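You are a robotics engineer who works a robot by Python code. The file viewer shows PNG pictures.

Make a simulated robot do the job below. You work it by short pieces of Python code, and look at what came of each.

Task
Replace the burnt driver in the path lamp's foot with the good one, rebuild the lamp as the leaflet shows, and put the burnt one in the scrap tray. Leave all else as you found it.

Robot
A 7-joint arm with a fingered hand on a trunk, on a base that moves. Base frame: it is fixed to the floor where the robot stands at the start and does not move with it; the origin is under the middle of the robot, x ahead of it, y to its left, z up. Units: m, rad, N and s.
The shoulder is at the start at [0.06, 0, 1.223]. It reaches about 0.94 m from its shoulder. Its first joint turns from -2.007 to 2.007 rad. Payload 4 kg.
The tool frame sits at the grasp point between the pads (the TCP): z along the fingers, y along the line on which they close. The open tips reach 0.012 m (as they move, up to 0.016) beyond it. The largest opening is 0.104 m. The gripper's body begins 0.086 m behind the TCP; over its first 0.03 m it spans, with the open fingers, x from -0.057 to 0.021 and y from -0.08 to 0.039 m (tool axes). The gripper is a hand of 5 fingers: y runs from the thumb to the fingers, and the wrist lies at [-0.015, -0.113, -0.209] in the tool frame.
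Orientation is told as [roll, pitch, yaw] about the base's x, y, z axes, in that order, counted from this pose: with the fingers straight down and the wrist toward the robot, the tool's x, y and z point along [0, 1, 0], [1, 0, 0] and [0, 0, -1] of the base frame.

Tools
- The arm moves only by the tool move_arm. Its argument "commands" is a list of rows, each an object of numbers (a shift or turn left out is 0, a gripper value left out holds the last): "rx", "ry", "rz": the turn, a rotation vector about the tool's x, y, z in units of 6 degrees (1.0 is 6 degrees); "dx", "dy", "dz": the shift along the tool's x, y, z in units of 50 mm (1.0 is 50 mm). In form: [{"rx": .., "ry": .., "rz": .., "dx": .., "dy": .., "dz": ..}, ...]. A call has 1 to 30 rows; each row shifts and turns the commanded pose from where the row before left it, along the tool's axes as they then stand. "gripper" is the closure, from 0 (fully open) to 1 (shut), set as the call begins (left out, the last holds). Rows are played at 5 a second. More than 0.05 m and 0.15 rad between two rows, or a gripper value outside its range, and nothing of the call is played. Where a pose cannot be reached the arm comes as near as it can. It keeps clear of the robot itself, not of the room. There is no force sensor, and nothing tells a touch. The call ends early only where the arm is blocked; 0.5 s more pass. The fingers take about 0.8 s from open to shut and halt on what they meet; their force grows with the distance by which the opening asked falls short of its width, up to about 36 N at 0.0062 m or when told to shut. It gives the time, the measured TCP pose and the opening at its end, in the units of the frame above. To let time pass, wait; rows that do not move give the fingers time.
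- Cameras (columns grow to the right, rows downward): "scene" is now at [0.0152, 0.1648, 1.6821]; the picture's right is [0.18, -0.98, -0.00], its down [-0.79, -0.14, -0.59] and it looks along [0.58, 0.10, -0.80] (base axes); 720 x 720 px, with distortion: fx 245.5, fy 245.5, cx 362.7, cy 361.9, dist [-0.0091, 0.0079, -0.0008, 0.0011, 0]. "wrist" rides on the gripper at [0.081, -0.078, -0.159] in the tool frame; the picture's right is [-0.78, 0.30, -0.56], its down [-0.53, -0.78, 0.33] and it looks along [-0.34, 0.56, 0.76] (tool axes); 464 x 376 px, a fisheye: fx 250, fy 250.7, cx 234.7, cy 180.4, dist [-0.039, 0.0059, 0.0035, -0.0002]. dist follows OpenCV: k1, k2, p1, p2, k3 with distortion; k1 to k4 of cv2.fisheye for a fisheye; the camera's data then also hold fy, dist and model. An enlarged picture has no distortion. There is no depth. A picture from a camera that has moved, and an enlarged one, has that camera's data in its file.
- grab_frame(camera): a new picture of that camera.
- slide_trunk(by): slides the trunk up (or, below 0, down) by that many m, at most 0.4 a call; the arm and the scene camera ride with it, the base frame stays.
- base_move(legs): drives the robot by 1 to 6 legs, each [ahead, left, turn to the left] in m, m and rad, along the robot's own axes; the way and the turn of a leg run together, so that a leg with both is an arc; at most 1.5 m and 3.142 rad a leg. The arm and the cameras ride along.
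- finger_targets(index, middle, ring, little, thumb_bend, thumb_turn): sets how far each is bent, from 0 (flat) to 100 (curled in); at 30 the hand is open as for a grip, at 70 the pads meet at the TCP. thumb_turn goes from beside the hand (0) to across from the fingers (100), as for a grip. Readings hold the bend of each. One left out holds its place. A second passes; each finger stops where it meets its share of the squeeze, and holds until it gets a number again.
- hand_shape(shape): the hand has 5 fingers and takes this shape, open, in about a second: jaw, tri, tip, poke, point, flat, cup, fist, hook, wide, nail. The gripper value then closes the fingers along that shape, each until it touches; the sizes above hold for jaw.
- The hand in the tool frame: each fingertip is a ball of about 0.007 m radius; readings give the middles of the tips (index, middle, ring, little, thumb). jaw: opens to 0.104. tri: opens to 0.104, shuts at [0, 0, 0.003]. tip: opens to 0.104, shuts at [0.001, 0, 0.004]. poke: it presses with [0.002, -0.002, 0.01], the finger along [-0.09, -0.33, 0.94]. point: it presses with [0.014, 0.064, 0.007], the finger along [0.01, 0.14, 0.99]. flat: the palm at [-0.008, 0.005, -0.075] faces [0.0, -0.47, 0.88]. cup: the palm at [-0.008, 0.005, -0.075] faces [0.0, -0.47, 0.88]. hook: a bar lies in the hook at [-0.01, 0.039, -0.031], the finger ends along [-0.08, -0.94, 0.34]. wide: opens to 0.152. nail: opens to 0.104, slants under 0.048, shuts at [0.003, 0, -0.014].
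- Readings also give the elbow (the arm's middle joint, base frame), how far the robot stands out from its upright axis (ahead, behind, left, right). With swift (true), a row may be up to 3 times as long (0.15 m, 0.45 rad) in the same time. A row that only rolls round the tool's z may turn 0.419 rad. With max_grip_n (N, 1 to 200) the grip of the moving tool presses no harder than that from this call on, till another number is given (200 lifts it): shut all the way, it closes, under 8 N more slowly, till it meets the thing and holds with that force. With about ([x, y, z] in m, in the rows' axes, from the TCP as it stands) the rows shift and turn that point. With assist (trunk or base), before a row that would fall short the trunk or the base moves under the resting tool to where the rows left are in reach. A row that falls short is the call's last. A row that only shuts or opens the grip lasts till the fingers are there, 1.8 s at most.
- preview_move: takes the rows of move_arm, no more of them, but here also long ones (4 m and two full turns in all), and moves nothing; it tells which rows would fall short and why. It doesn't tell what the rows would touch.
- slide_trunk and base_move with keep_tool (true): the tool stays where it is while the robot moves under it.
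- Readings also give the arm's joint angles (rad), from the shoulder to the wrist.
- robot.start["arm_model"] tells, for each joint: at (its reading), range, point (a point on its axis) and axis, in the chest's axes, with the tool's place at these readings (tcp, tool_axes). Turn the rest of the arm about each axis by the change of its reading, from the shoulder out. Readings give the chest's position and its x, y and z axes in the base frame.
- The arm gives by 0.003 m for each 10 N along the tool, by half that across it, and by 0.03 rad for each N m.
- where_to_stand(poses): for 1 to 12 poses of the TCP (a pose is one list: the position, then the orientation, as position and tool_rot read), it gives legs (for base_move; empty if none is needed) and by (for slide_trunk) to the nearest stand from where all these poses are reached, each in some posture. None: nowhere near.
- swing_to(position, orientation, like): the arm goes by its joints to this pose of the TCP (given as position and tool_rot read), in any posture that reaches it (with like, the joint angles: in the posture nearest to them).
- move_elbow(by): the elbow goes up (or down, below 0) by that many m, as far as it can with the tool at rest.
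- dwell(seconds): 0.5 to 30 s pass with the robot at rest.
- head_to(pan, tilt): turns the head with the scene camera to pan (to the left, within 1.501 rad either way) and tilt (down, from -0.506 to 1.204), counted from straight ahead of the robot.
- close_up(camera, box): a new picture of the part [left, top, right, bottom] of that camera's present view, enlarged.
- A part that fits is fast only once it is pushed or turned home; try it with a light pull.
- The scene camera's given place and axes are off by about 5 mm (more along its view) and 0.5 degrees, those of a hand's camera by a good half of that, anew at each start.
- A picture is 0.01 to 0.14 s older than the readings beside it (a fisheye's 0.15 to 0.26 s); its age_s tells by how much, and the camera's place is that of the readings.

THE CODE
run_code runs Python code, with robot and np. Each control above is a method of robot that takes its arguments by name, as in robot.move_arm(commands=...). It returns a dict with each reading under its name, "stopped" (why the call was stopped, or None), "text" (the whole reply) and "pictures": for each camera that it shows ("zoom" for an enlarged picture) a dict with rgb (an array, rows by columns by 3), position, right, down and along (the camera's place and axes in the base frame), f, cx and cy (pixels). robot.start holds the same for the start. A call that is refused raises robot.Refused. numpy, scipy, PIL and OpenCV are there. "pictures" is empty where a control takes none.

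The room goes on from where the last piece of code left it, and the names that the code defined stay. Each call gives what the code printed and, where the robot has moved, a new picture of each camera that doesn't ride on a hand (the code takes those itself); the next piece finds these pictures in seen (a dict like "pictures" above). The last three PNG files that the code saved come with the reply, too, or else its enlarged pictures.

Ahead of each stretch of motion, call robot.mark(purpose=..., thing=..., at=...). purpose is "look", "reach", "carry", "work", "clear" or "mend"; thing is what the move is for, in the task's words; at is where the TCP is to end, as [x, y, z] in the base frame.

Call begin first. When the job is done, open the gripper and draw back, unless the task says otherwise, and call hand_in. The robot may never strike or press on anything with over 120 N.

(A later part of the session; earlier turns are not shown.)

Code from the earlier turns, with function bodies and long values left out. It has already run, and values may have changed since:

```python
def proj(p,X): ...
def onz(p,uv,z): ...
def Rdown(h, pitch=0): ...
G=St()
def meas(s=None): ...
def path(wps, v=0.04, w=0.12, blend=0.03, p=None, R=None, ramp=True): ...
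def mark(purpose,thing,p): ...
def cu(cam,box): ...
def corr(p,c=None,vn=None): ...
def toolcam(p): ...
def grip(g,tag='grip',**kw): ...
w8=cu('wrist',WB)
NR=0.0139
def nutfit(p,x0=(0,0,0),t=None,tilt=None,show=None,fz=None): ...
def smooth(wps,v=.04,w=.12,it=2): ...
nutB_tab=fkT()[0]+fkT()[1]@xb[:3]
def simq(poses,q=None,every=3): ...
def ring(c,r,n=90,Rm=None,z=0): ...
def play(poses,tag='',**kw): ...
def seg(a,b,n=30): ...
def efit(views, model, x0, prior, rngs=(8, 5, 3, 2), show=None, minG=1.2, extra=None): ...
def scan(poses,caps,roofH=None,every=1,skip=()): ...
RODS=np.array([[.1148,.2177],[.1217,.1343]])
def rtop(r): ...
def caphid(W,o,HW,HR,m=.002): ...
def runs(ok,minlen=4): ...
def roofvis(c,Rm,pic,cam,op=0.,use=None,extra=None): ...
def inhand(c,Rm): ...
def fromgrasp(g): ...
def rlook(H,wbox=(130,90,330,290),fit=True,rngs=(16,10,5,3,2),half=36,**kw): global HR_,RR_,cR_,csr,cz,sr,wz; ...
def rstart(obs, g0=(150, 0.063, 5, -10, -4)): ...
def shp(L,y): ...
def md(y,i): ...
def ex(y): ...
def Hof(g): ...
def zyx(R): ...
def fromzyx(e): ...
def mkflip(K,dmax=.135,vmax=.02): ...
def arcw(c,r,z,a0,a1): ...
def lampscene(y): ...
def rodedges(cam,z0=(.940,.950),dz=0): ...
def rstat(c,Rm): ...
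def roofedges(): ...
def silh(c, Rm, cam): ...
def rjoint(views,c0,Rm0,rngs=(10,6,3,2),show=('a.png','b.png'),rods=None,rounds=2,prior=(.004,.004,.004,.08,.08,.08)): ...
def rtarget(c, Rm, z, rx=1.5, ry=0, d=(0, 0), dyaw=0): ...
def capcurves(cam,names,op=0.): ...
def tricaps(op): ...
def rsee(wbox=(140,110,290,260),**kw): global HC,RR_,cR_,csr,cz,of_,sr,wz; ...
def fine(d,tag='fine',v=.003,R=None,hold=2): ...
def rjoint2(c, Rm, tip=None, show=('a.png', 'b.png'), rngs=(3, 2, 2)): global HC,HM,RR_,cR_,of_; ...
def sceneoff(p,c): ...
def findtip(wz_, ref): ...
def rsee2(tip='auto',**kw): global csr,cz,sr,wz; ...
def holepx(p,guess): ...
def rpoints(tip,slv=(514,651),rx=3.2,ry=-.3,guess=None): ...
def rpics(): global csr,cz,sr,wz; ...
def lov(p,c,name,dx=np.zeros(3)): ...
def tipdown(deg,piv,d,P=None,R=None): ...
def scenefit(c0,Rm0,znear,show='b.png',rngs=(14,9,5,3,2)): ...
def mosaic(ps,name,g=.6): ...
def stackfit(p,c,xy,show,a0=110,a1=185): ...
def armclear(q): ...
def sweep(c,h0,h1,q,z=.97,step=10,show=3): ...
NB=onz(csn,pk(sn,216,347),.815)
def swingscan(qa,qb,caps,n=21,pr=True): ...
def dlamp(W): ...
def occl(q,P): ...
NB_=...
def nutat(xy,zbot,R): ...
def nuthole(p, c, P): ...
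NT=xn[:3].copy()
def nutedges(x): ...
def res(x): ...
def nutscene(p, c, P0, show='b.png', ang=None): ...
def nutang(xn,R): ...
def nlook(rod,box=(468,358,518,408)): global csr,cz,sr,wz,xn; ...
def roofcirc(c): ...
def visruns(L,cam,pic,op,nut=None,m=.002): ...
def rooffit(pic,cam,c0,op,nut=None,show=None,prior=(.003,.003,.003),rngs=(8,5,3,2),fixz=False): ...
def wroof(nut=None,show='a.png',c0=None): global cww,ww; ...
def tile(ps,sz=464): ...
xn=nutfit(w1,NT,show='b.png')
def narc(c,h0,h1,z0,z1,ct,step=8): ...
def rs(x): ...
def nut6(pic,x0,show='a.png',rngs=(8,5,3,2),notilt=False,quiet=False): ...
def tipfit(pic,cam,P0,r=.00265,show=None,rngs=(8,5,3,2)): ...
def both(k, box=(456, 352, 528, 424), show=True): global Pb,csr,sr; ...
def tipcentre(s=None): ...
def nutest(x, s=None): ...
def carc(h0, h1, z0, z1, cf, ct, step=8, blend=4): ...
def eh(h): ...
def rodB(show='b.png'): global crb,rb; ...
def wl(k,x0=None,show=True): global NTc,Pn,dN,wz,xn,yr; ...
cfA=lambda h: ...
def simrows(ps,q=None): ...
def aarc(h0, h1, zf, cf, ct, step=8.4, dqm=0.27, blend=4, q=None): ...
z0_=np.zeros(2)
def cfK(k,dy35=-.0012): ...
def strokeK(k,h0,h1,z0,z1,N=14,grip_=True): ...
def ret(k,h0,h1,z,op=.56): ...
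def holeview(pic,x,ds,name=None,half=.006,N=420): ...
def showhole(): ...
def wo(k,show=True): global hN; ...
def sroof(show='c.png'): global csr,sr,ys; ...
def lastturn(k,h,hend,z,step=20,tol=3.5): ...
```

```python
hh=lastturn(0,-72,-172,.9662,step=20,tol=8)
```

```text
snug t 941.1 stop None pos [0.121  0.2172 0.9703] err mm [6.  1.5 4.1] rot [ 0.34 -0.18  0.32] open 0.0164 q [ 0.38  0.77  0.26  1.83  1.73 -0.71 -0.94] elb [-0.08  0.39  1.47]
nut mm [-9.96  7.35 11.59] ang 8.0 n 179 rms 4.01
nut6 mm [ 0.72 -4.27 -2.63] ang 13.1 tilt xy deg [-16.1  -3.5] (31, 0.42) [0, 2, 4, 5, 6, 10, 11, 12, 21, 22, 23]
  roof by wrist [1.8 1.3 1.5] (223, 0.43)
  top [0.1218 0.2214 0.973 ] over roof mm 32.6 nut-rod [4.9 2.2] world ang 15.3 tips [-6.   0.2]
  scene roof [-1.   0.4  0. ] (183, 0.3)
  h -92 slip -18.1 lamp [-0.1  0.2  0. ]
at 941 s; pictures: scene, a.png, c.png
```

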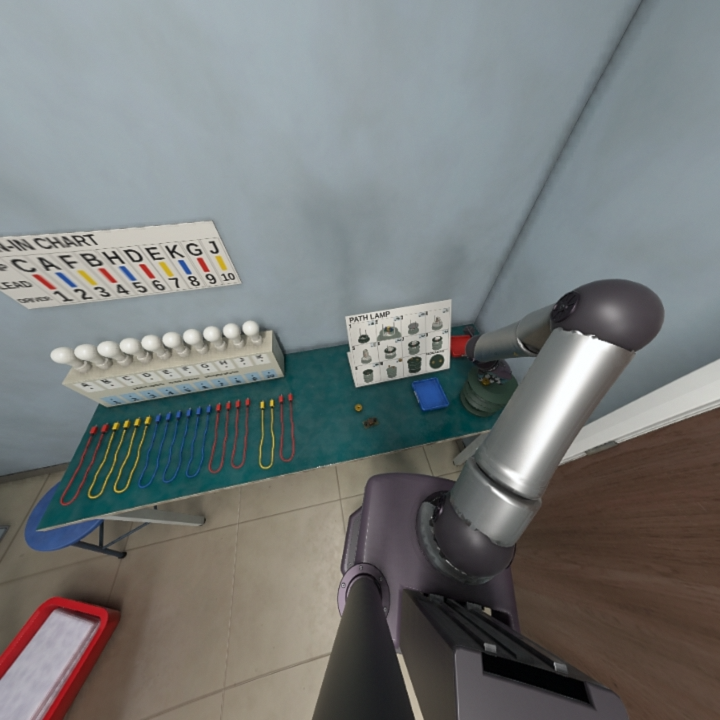

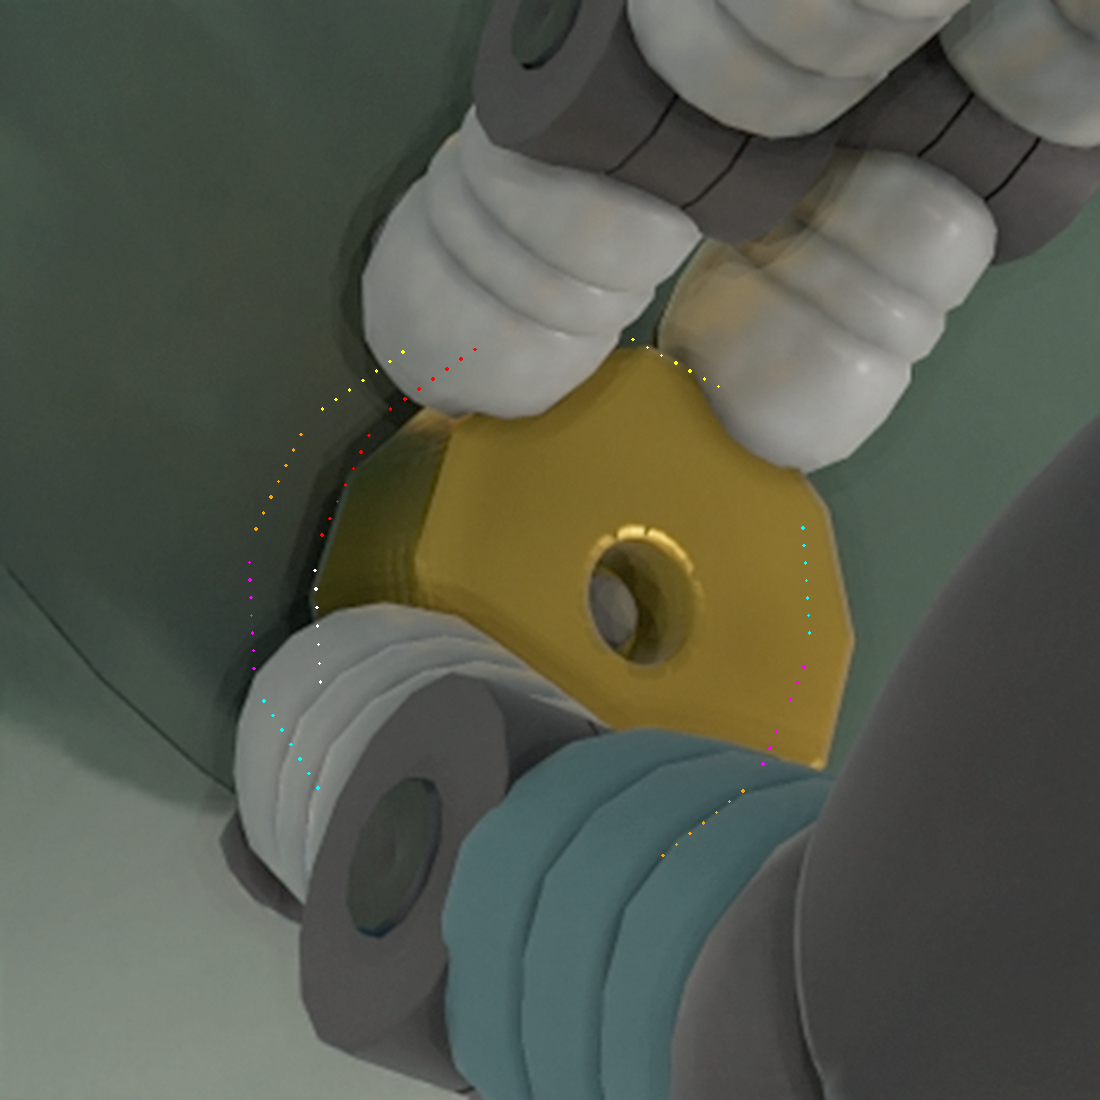

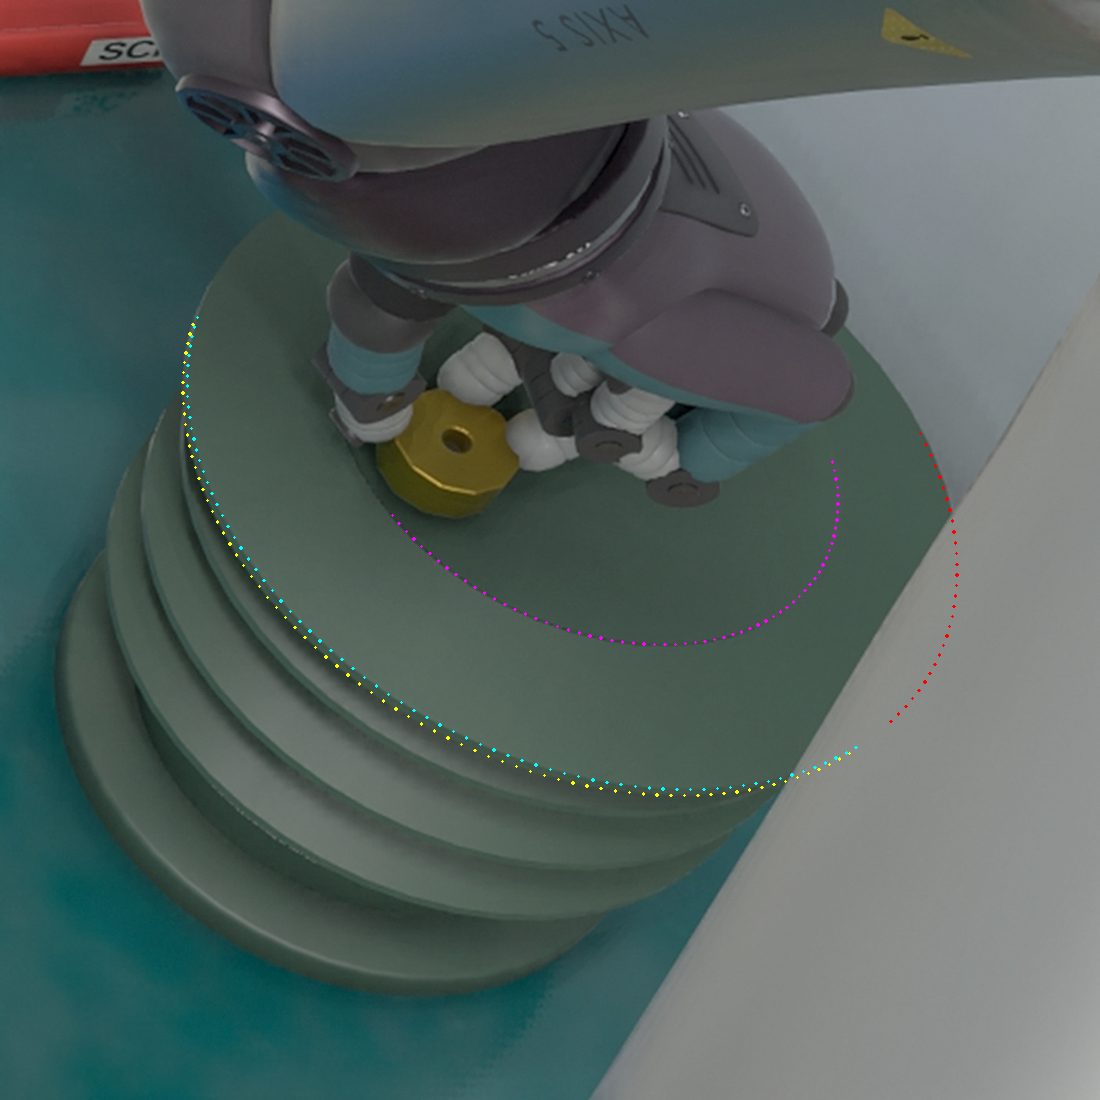

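```python
mark('work','nut on the left rod',G.p)
grip(.56); wo(0); showhole(); sroof(None)
```

```text
grip t 943.4 stop None pos [0.1157 0.2182 0.9697] err mm [0.7 2.5 3.5] rot [ 0.24  0.16 -0.14] open 0.046 q [ 0.38  0.78  0.26  1.83  1.73 -0.72 -0.94] elb [-0.08  0.38  1.47]
   tips [[0.0084, 0.0296, 0.0039], [-0.0089, 0.0296, 0.004], [-0.0248, -0.0067, -0.0562], [-0.0354, -0.0083, -0.0621], [0.0, -0.0308, 0.0032]] [52.0, 52.0, 95.0, 97.0, 52.0, 100.0]
nut mm [-1.01  1.19  1.88] ang 10.6 n 351 rms 0.24
nut6 mm [ 0.51 -0.17 -1.19] ang 9.9 tilt xy deg [0.6 0.5] (118, 0.37) [0, 1, 2, 3, 4, 5, 6, 7, 8, 9, 10, 11, 12, 20, 21, 22, 23]
  roof by wrist [1.6 0.4 2. ] (239, 0.5)
  top [0.1162 0.2184 0.9709] over roof mm 30.1 nut-rod [-0.4  0.2] world ang 17.9 tips [-0.2 -0.2]
  height by ray 30.4  nut-TCP world [0.5 0.1 1.2]
  scene roof [-0.9  0.2  0. ] (183, 0.44)
at 943 s; pictures: scene, a.png, c.png, b.png
```

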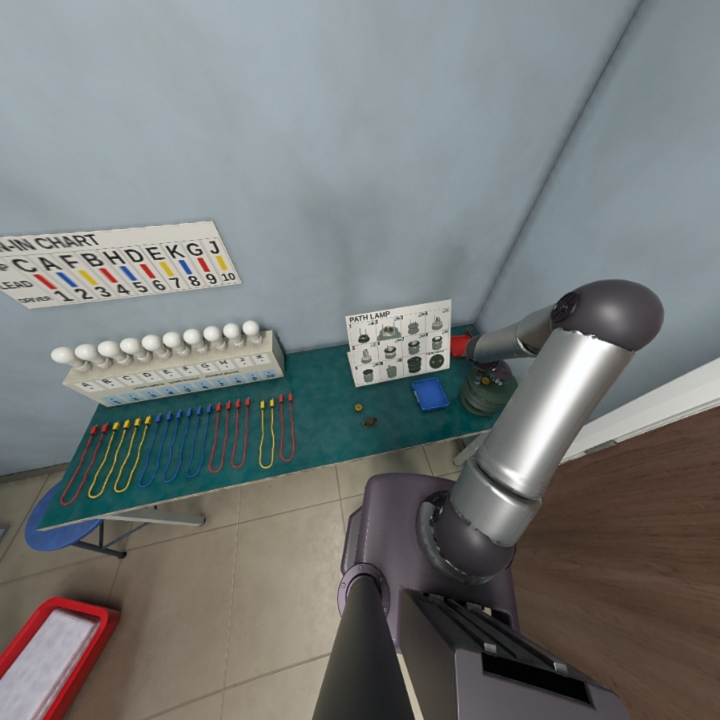

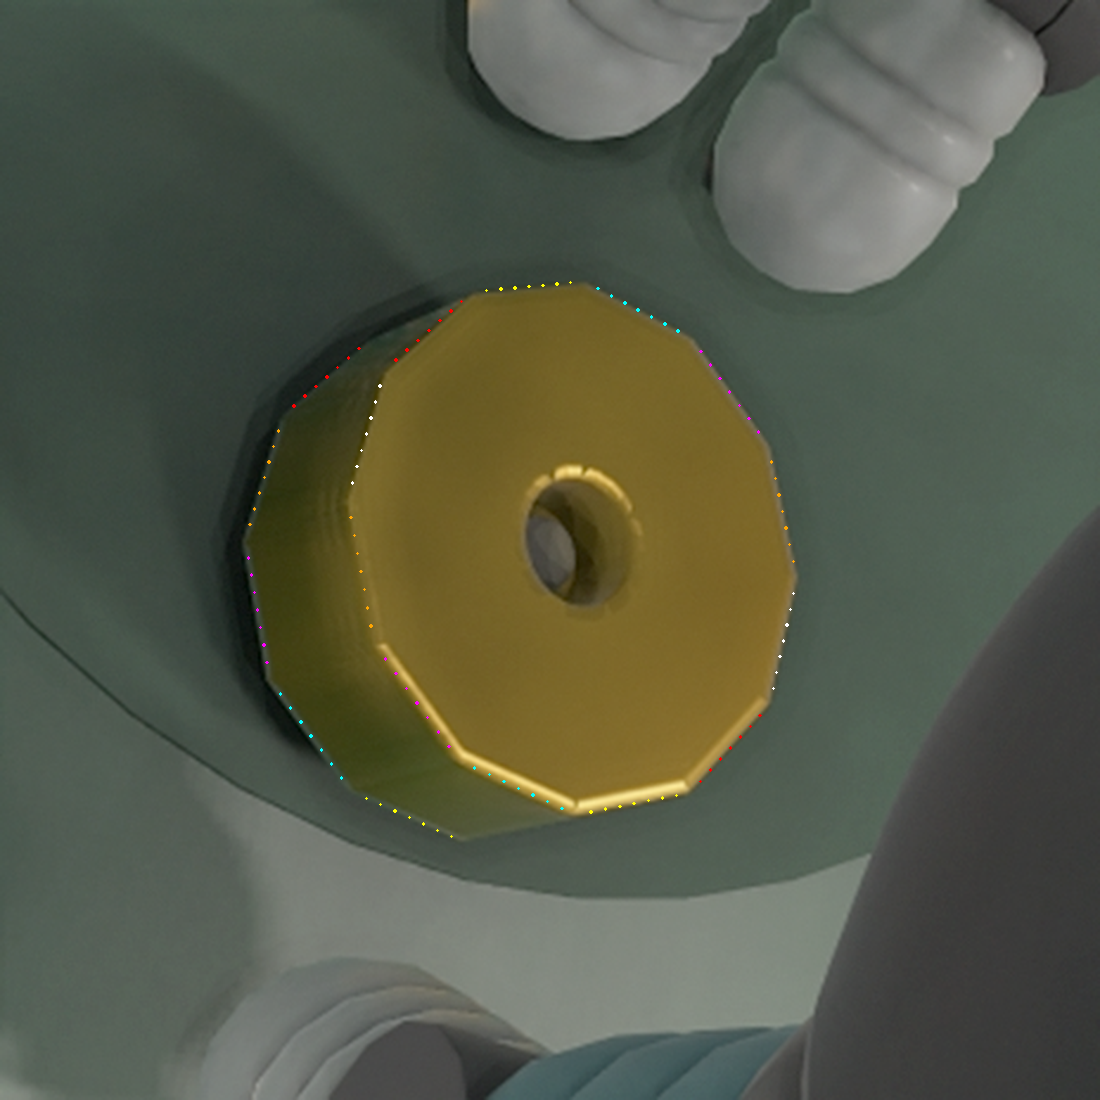

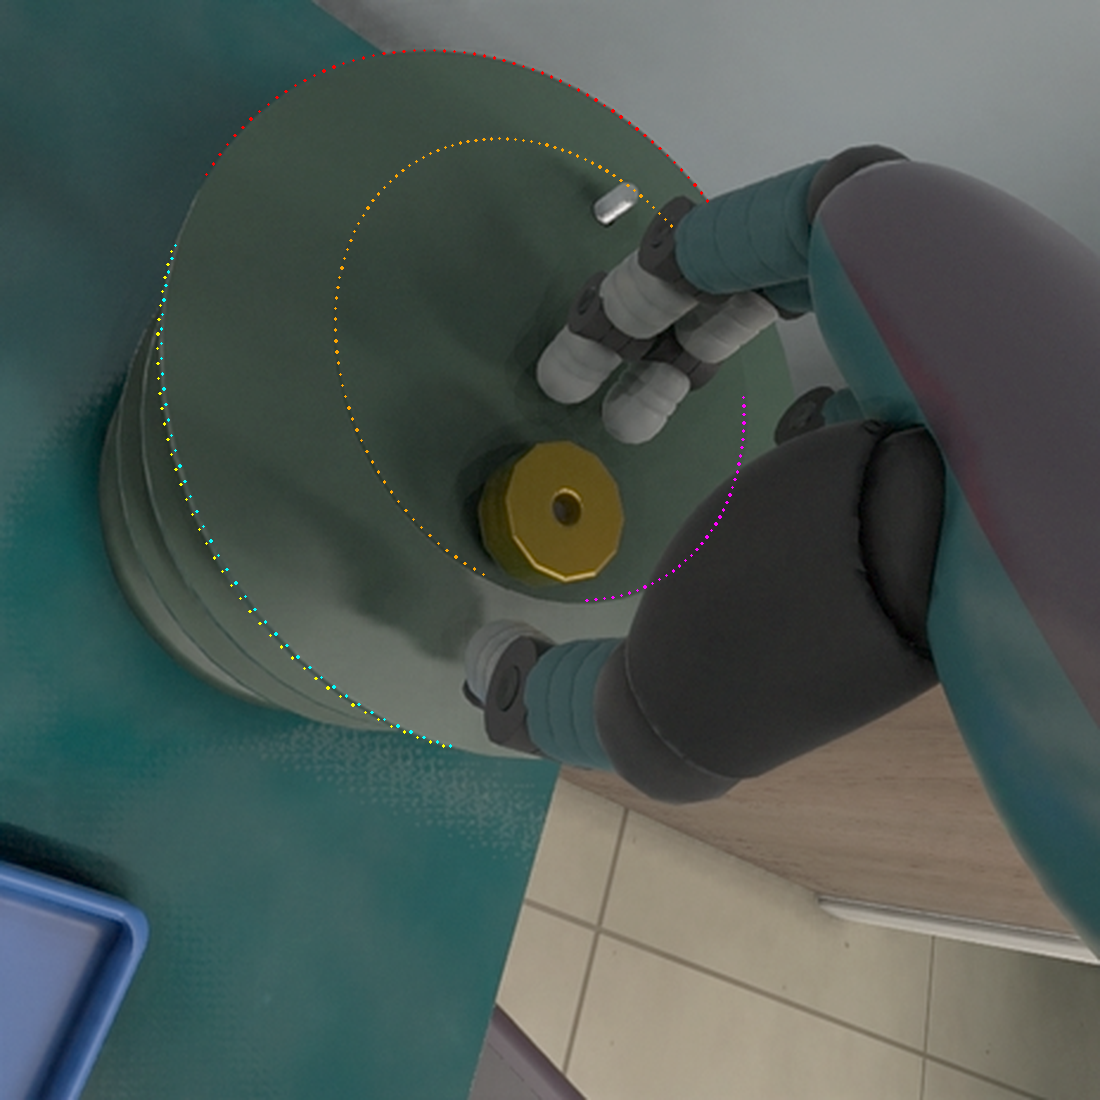

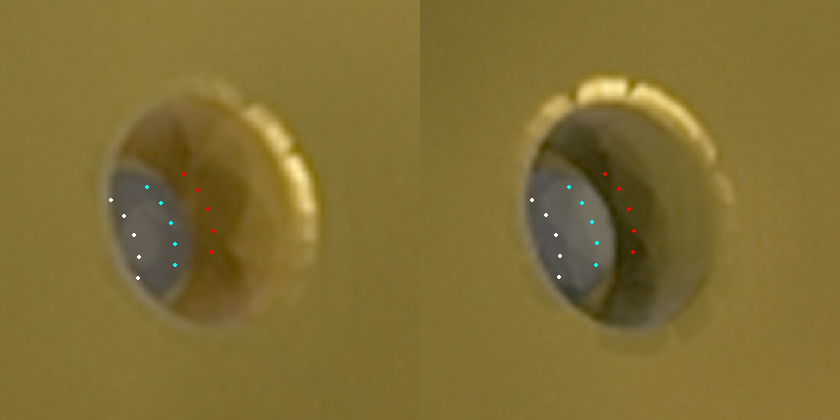

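```python
x=nutfit(w8,NT); print('original world angle',np.degrees(nutang(x,meas(w8['s'])[1]))%30)
p1=G.p+[0,-.001,-.001]; play([(p1,Rdown(-88.5)),(p1,Rdown(-85))],'align')
a0=np.degrees(xn[3])+7; y0=ys.copy()
play([(p1,Rdown(-85))]+[(p1,Rdown(h)) for h in (-88,-92,-96,-100,-100)],'snug',gripper=1.0,max_grip_n=24)
x=nutfit(cu('wrist',list(NB_)),NT); wl(0,x0=np.r_[.0005,-.001,-.002,x[3],0,0]); sroof(); print((ys-y0)*1e3)
```

```text
nut mm [-0.91  1.39 -0.96] ang 2.0 n 387 rms 0.36
original world angle 7.75654351310628
align t 944.4 stop None pos [0.1141 0.2155 0.9685] err mm [-0.9  0.8  3.3] rot [ 0.06 -0.05 -0.09] open 0.046 q [ 0.4   0.76  0.24  1.87  1.62 -0.63 -0.95] elb [-0.08  0.39  1.48]
snug t 946.8 stop None pos [0.1166 0.2164 0.9698] err mm [1.6 1.7 4.6] rot [ 0.07 -0.25  0.52] open 0.0152 q [ 0.37  0.8   0.27  1.78  1.82 -0.8  -0.9 ] elb [-0.07  0.39  1.47]
nut mm [-2.82 -0.46  1.17] ang 4.0 n 210 rms 0.17
nut6 mm [-0.96 -2.12 -2.35] ang 2.6 tilt xy deg [0.6 0.5] (63, 0.39) [3, 4, 5, 9, 10, 11, 21, 22, 23]
  roof by wrist [1.3 0.5 2.2] (231, 0.46)
  top [0.116  0.2186 0.9722] over roof mm 31.2 nut-rod [-0.3  0.4] world ang 18.0 tips [-3. -1.]
  scene roof [-0.9  0.4  0. ] (165, 0.29)
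[-0.0025  0.1219  0.    ]
at 947 s; pictures: scene, a.png, c.png
```

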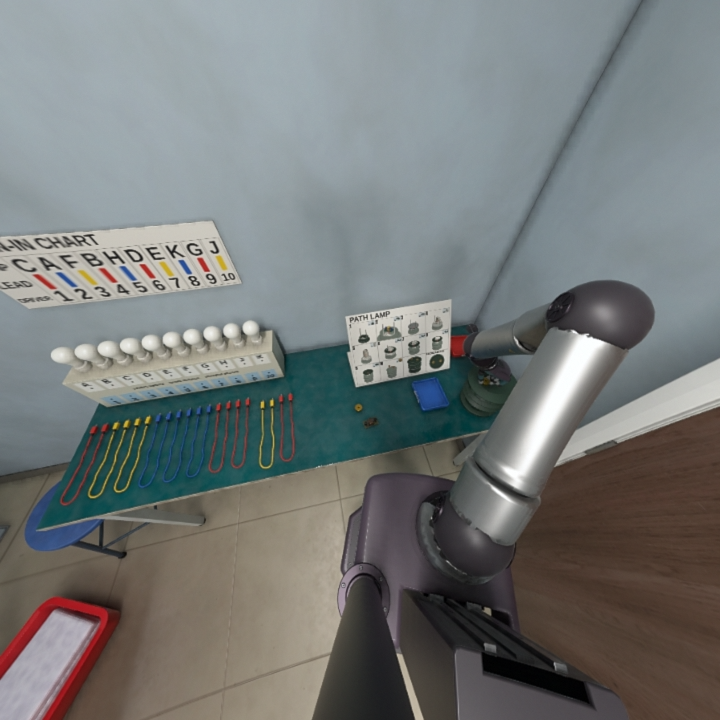

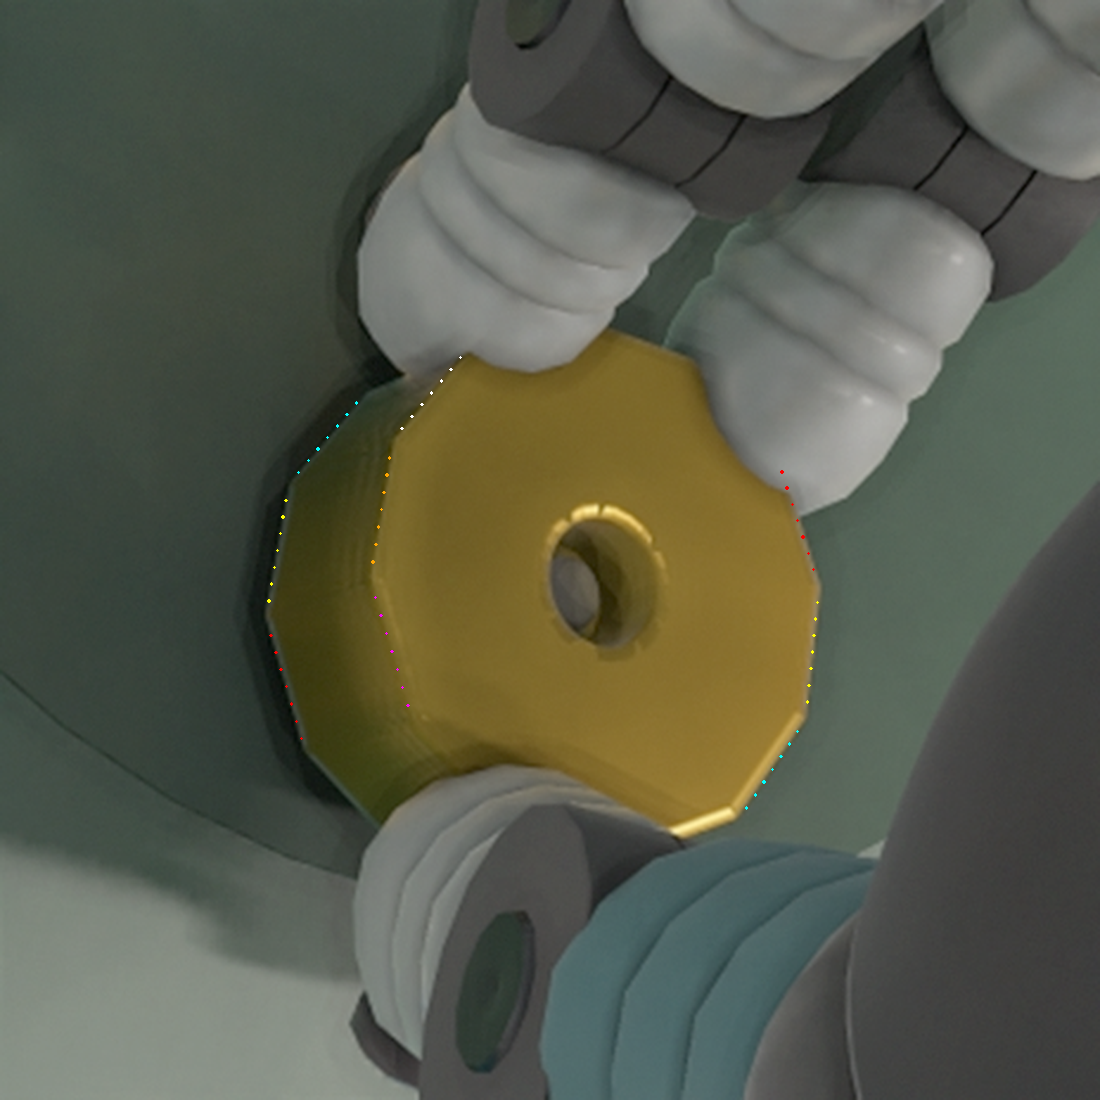

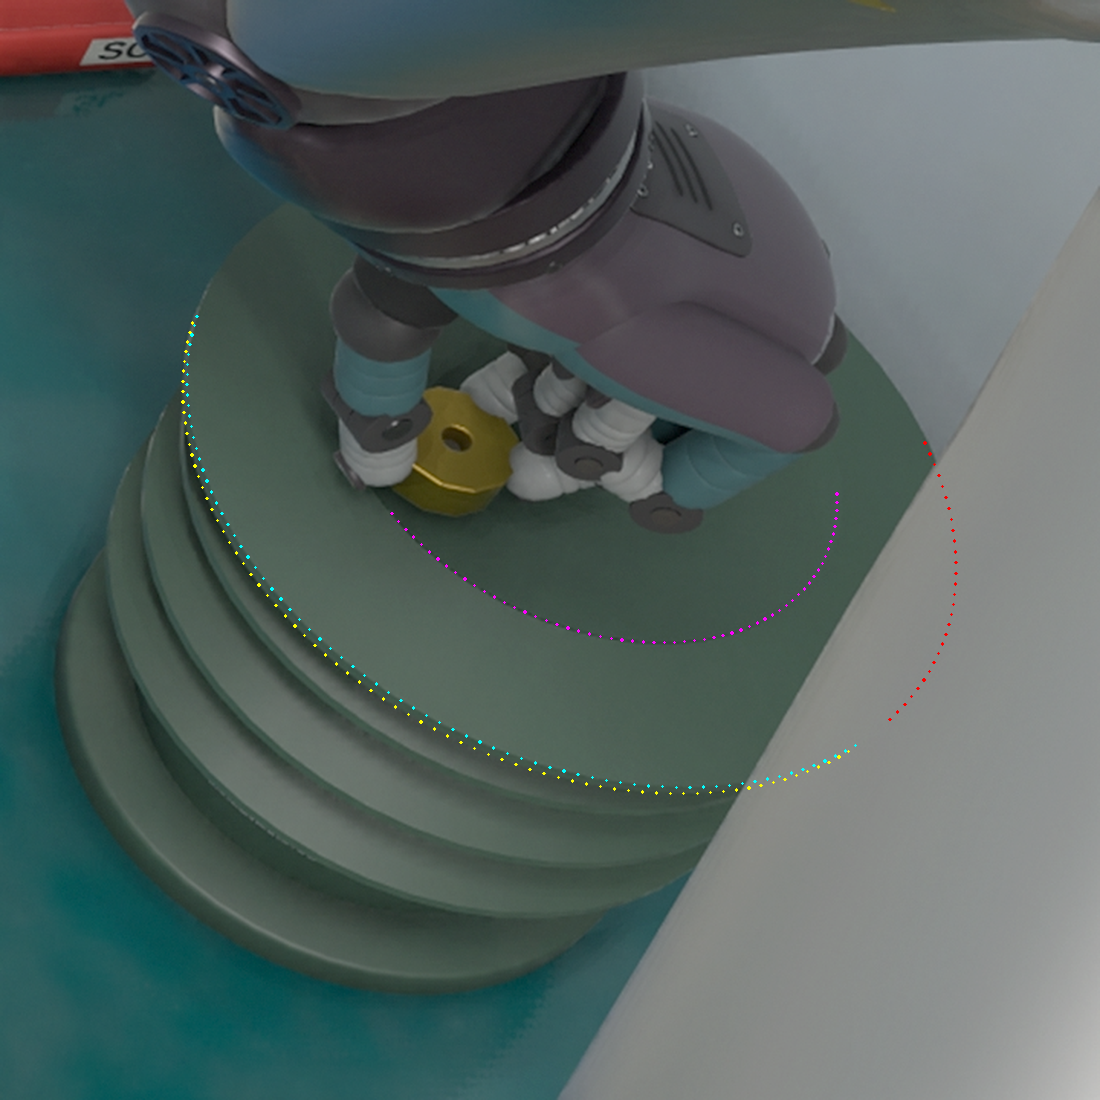

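```python
print(NB, nutB_tab)
sN=cu('scene',[345,385,415,455]); csN=corr(sN)
def nutcurves(y,z,o):
    A=y[2]+np.arange(13)*np.pi/6; V=np.c_[NR*np.cos(A)+y[0],NR*np.sin(A)+y[1],0*A+z]; L=[seg(V[i],V[i+1],7)[1:-1]-[0,0,.0003] for i in range(12)]
    return L,[l-[0,0,.0106] for l in L]
o=np.array(csN['position']); best=None
for a in (0,10,20):
    y0=np.r_[NB[:2],np.radians(a)]; Lt,Lb=nutcurves(y0,.8145,o); kb=[i for i in range(12) if (Lb[i].mean(0)[:2]-y0[:2])@(o-Lb[i].mean(0))[:2]>0.002]
    y,stt=efit([(sN,csN)],lambda y,i:nutcurves(y,.8145,o)[0]+[nutcurves(y,.8145,o)[1][k] for k in kb]+[ring([y[0],y[1],.8145],.0032,20)],y0,[.003,.003,.2],rngs=(8,5,3,2),show=['a.png'])
    print(y[:2],np.degrees(y[2])%30,stt)
```

```text
[0.1866 0.6528 0.815 ] [0.1838 0.6534 0.8151]
[0.1865 0.6528] 26.01497918672277 (105, 0.3)
[0.1864 0.6528] 9.10207906087458 (104, 0.47)
[0.1865 0.6528] 23.650311481385746 (100, 0.29)
at 947 s; pictures: a.png
```

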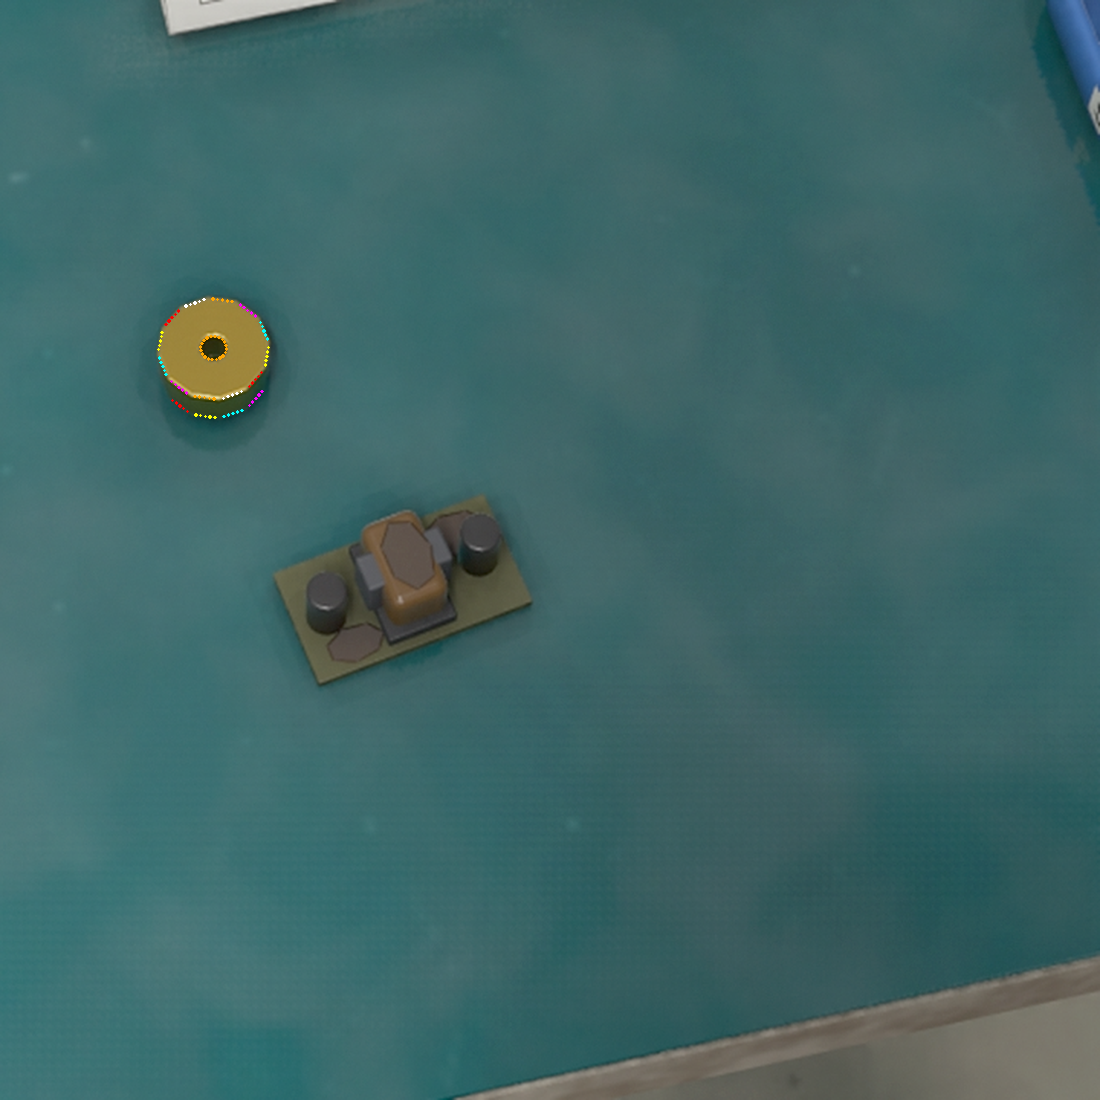

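```python
NBp=np.array([.1860,.6533])
def toB(h):
    return smooth([(G.p+[0,0,.012],G.R,.012),(G.p+[0,.01,.035],G.R,.025),([.14,.42,.995],Rdown((-100+h)/2)),([NBp[0],.63,.89],Rdown(h)),(np.r_[NBp,.842],Rdown(h),.025)],v=.045,w=.13)
for h in (-20,-50):
    ps=toB(h); print('h',h,len(ps)); scan(ps[3:],tricaps(.045),skip=('roof',)); q=simq(ps,every=4)
    P0=np.r_[NBp,.8145]
    ps2=path([(P0+[0,0,.03],Rdown(h)),([.165,.45,.985],Rdown(h+(30-h)*.4)),([.13,.25,1.015],Rdown(h+(30-h)*.8)),([.1217,.1343,1.0],Rdown(30))],v=.045,w=.13,p=P0,R=Rdown(h))
    q=simq(ps2,q,every=4); scan(ps2[2:],tricaps(.018),skip=('roof',))
    q=sweep(RODS[1],30,-180,q,z=.97,step=7,show=5)
```

```text
h -20 16
{'table': (28.5, 'ttip', 12), 'lamp': (39.2, 'mtip', 0), 'rods': (35.6, 'mtip', 0)}
0 [0.115 0.218 0.975] [ 0.37  0.79  0.28  1.77  1.84 -0.81 -0.92] 0.0 elb [-0.08  0.39  1.47] wr [0.12 0.33 1.18]
4 [0.126 0.314 0.998] [ 0.27  0.64  0.35  2.    1.69 -0.75 -0.88] 0.0 elb [-0.09  0.43  1.5 ] wr [0.1  0.42 1.21]
8 [0.149 0.462 0.973] [ 0.07  0.67  0.46  2.17  1.33 -0.72 -0.71] 0.0 elb [-0.06  0.46  1.5 ] wr [0.07 0.54 1.18]
12 [0.181 0.609 0.896] [-0.16  0.97  0.51  2.07  0.94 -0.79 -0.64] 0.0 elb [0.02 0.5  1.42] wr [0.07 0.64 1.1 ]
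15 [0.186 0.653 0.842] [-0.27  1.15  0.5   1.95  0.88 -0.87 -0.6 ] 0.0 elb [0.06 0.52 1.36] wr [0.07 0.68 1.05]
0 [0.186 0.653 0.836] [-0.27  1.17  0.5   1.94  0.86 -0.87 -0.59] 0.0 elb [0.06 0.52 1.36] wr [0.07 0.68 1.04]
4 [0.172 0.52  0.937] [ 0.17  0.79  0.48  2.17  0.48 -0.47 -0.71] 0.0 elb [-0.05  0.43  1.47] wr [0.06 0.52 1.15]
8 [0.15  0.366 0.998] [ 0.88  0.77  0.76  2.02  0.06  0.09 -0.98] 0.0 elb [-0.18  0.33  1.47] wr [0.04 0.33 1.21]
12 [0.126 0.198 1.008] [ 1.13  1.03  0.85  1.51 -0.09  0.71 -1.38] 0.0 elb [-0.24  0.26  1.4 ] wr [0.03 0.14 1.22]
14 [0.122 0.134 1.   ] [ 1.1   1.16  0.84  1.23 -0.13  0.94 -1.51] 0.0 elb [-0.23  0.24  1.36] wr [0.03 0.06 1.21]
{'lamp': (36.8, 'ttip', 12), 'rods': (26.2, 'ttip', 12), 'wall': (42.8, 'wrist', 12)}
  h 30.0 [ 1.09  1.21  0.82  1.22 -0.14  0.9  -1.53] 0.0 dq 0 elb [-0.23  0.23  1.35] wall 0.04
  h -5.0 [ 1.08  1.02  0.67  1.52  0.02  0.37 -1.1 ] 0.0 dq 0.1 elb [-0.22  0.26  1.41] wall 0.098
  h -40.0 [ 0.7   0.83  0.23  1.7   0.34 -0.   -0.63] 0.0 dq 0.12 elb [-0.14  0.33  1.46] wall 0.092
  h -75.0 [-0.1   0.95 -0.66  1.69  0.81  0.14 -0.04] 0.0 dq 0.2 elb [0.02 0.48 1.43] wall 0.106
  h -110.0 [-0.41  1.34 -1.18  1.5   0.79  0.7   0.85] 0.0 dq 0.15 elb [0.08 0.57 1.3 ] wall 0.113
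  h -145.0 [-0.31  1.49 -1.31  1.18  0.73  1.24  1.49] 0.0 dq 0.12 elb [0.09 0.53 1.25] wall 0.114
  h -180.0 [-0.09  1.53 -1.31  0.82  0.79  1.71  2.05] 0.0 dq 0.12 elb [0.08 0.46 1.24] wall 0.047
h -50 15
{'table': (28.5, 'ttip', 11), 'lamp': (42.9, 'mtip', 0), 'rods': (45.1, 'mtip', 0)}
0 [0.115 0.218 0.975] [ 0.37  0.79  0.28  1.77  1.84 -0.81 -0.92] 0.0 elb [-0.08  0.39  1.47] wr [0.12 0.33 1.18]
4 [0.129 0.334 0.997] [ 0.22  0.65  0.37  1.99  1.77 -0.82 -0.83] 0.0 elb [-0.08  0.44  1.5 ] wr [0.11 0.45 1.21]
8 [0.157 0.5   0.955] [-0.09  0.77  0.47  2.06  1.58 -0.9  -0.6 ] 0.0 elb [-0.02  0.49  1.47] wr [0.1  0.6  1.16]
12 [0.185 0.632 0.876] [-0.37  1.05  0.48  1.88  1.41 -0.97 -0.5 ] 0.0 elb [0.05 0.56 1.4 ] wr [0.1  0.71 1.08]
14 [0.186 0.653 0.842] [-0.43  1.16  0.47  1.81  1.39 -0.99 -0.46] 0.0 elb [0.06 0.57 1.36] wr [0.1  0.73 1.05]
0 [0.186 0.653 0.836] [-0.44  1.17  0.46  1.8   1.38 -0.99 -0.45] 0.0 elb [0.07 0.58 1.36] wr [0.1  0.73 1.04]
4 [0.172 0.52  0.937] [-0.05  0.77  0.38  2.15  0.92 -0.61 -0.62] 0.0 elb [-0.03  0.48  1.47] wr [0.07 0.56 1.15]
8 [0.15  0.366 0.998] [ 0.75  0.68  0.64  2.08  0.24 -0.06 -0.88] 0.0 elb [-0.16  0.36  1.49] wr [0.04 0.36 1.21]
12 [0.126 0.198 1.008] [ 1.11  0.99  0.8   1.54 -0.01  0.66 -1.39] 0.0 elb [-0.23  0.27  1.42] wr [0.03 0.14 1.22]
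14 [0.122 0.134 1.   ] [ 1.08  1.14  0.79  1.23 -0.07  0.94 -1.54] 0.0 elb [-0.22  0.24  1.37] wr [0.03 0.06 1.21]
{'lamp': (36.8, 'ttip', 12), 'rods': (26.2, 'ttip', 12), 'wall': (42.8, 'wrist', 12)}
  h 30.0 [ 1.07  1.19  0.78  1.22 -0.08  0.9  -1.57] 0.0 dq 0 elb [-0.22  0.24  1.35] wall 0.04
  h -5.0 [ 1.06  1.01  0.64  1.52  0.09  0.37 -1.15] 0.0 dq 0.1 elb [-0.22  0.27  1.41] wall 0.098
  h -40.0 [ 0.7   0.83  0.23  1.7   0.41 -0.   -0.7 ] 0.0 dq 0.11 elb [-0.14  0.33  1.46] wall 0.092
  h -75.0 [-0.11  0.95 -0.67  1.69  0.87  0.15 -0.09] 0.0 dq 0.2 elb [0.02 0.48 1.43] wall 0.106
  h -110.0 [-0.41  1.35 -1.2   1.5   0.82  0.71  0.83] 0.0 dq 0.16 elb [0.08 0.57 1.3 ] wall 0.113
  h -145.0 [-0.32  1.5  -1.33  1.18  0.75  1.25  1.48] 0.0 dq 0.12 elb [0.09 0.54 1.25] wall 0.114
  h -180.0 [-0.09  1.54 -1.33  0.82  0.81  1.72  2.05] 0.0 dq 0.12 elb [0.08 0.46 1.23] wall 0.047
at 947 s; pictures: none, as the robot has not moved
```

```python
ps=[(G.p.copy(),G.R.copy())]*2+toB(-20); ps=ps+[ps[-1]]
mark('reach','second nut',np.r_[NBp,.8145])
play(ps,'to nut B',gripper=.58)
wz=cu('wrist',list(NB_)); x=nutfit(wz,(0,0,.026),show='a.png'); Pm,Rm_=meas(); print((Pm+Rm_@x[:3]).round(4))
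x6=nut6(wz,np.r_[x,0,0],show='b.png',rngs=(5,3,2)); print((Pm+Rm_@x6[:3]).round(4))
print(onz(corr(wz),proj(toolcam(wz),x6[:3]),.8155))
```

```text
to nut B t 951.8 stop None pos [0.1881 0.6545 0.8472] err mm [2.1 1.2 5.2] rot [-0.03  0.07  0.05] open 0.0444 q [-0.28  1.14  0.5   1.96  0.9  -0.86 -0.6 ] elb [0.06 0.52 1.37]
nut mm [-9.78  5.46 49.58] ang 10.4 n 255 rms 2.26
[0.1898 0.6434 0.7976]
nut6 mm [-9.9   5.97 49.52] ang 16.2 tilt xy deg [3.9 0.2] (81, 0.62) [0, 1, 2, 3, 4, 5, 6, 7, 8, 9, 10, 11, 12, 13, 21, 22, 23]
[0.1903 0.6431 0.7977]
[0.1853 0.6563 0.8155]
at 952 s; pictures: scene, a.png, b.png
```

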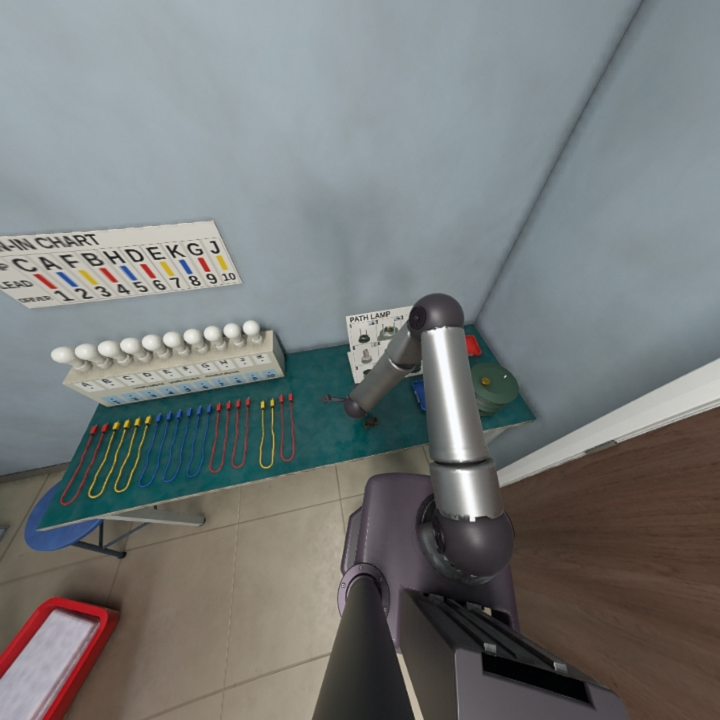

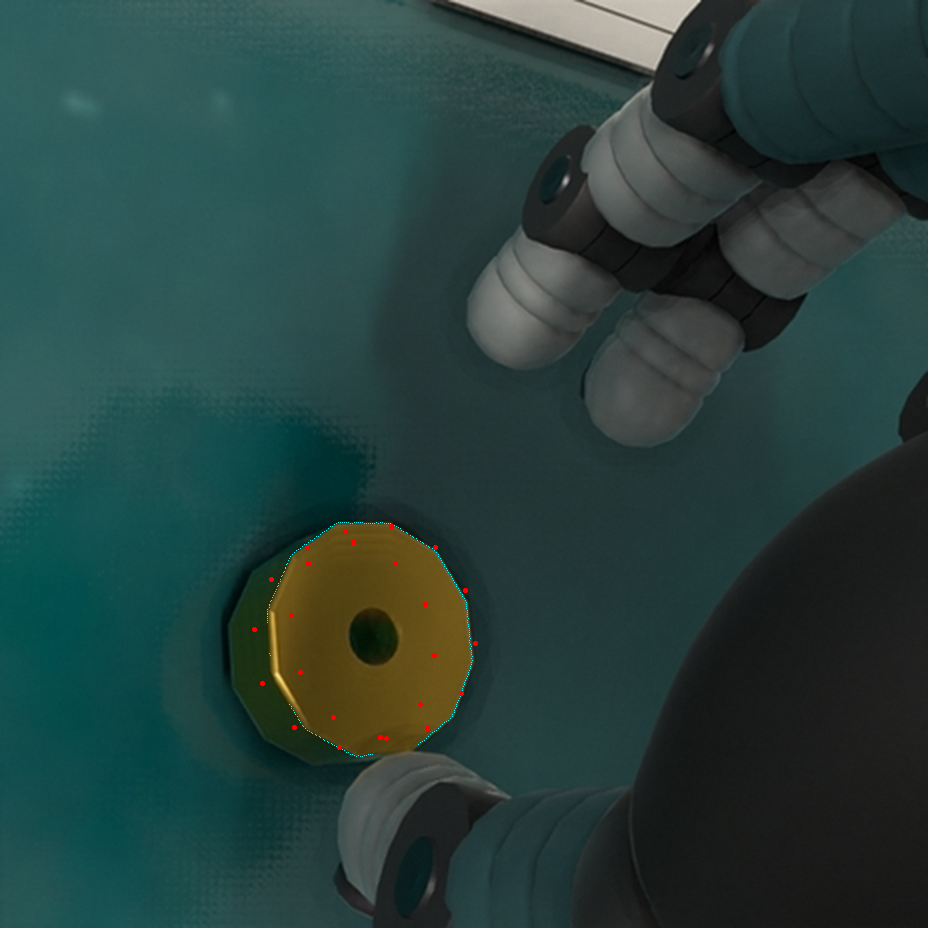

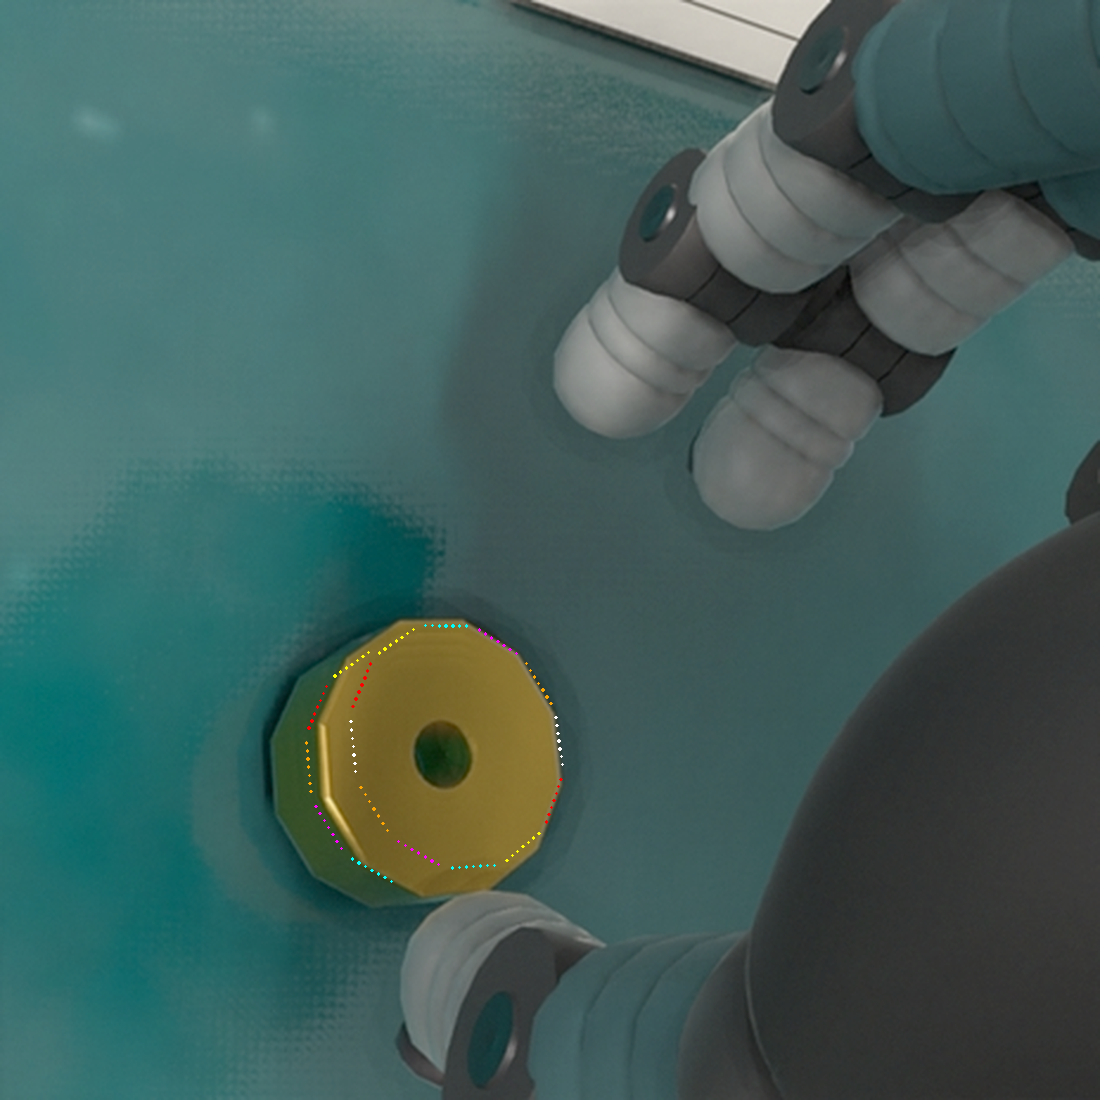

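```python
t=toolcam(wz); o=np.array(t['position']); P_=onz(corr(wz),(373/2-.25,636/2-.25),.8165); x0=np.r_[Rm_.T@(P_-Pm),np.radians(15),0,0]
x6=nut6(wz,x0,show='b.png',rngs=(5,3,2),notilt=True); PB=Pm+Rm_@x6[:3]; print(PB.round(4), ((PB-Pm)*1e3).round(1))
```

```text
nut6 mm [ 3.03 -6.43 30.17] ang 14.7 tilt xy deg [-0.  0.] (70, 0.51) [0, 1, 2, 3, 4, 5, 6, 7, 8, 9, 10, 11, 20, 21, 22, 23]
[0.183  0.6595 0.817 ] [ -5.1   5.  -30.2]
at 952 s; pictures: b.png
```

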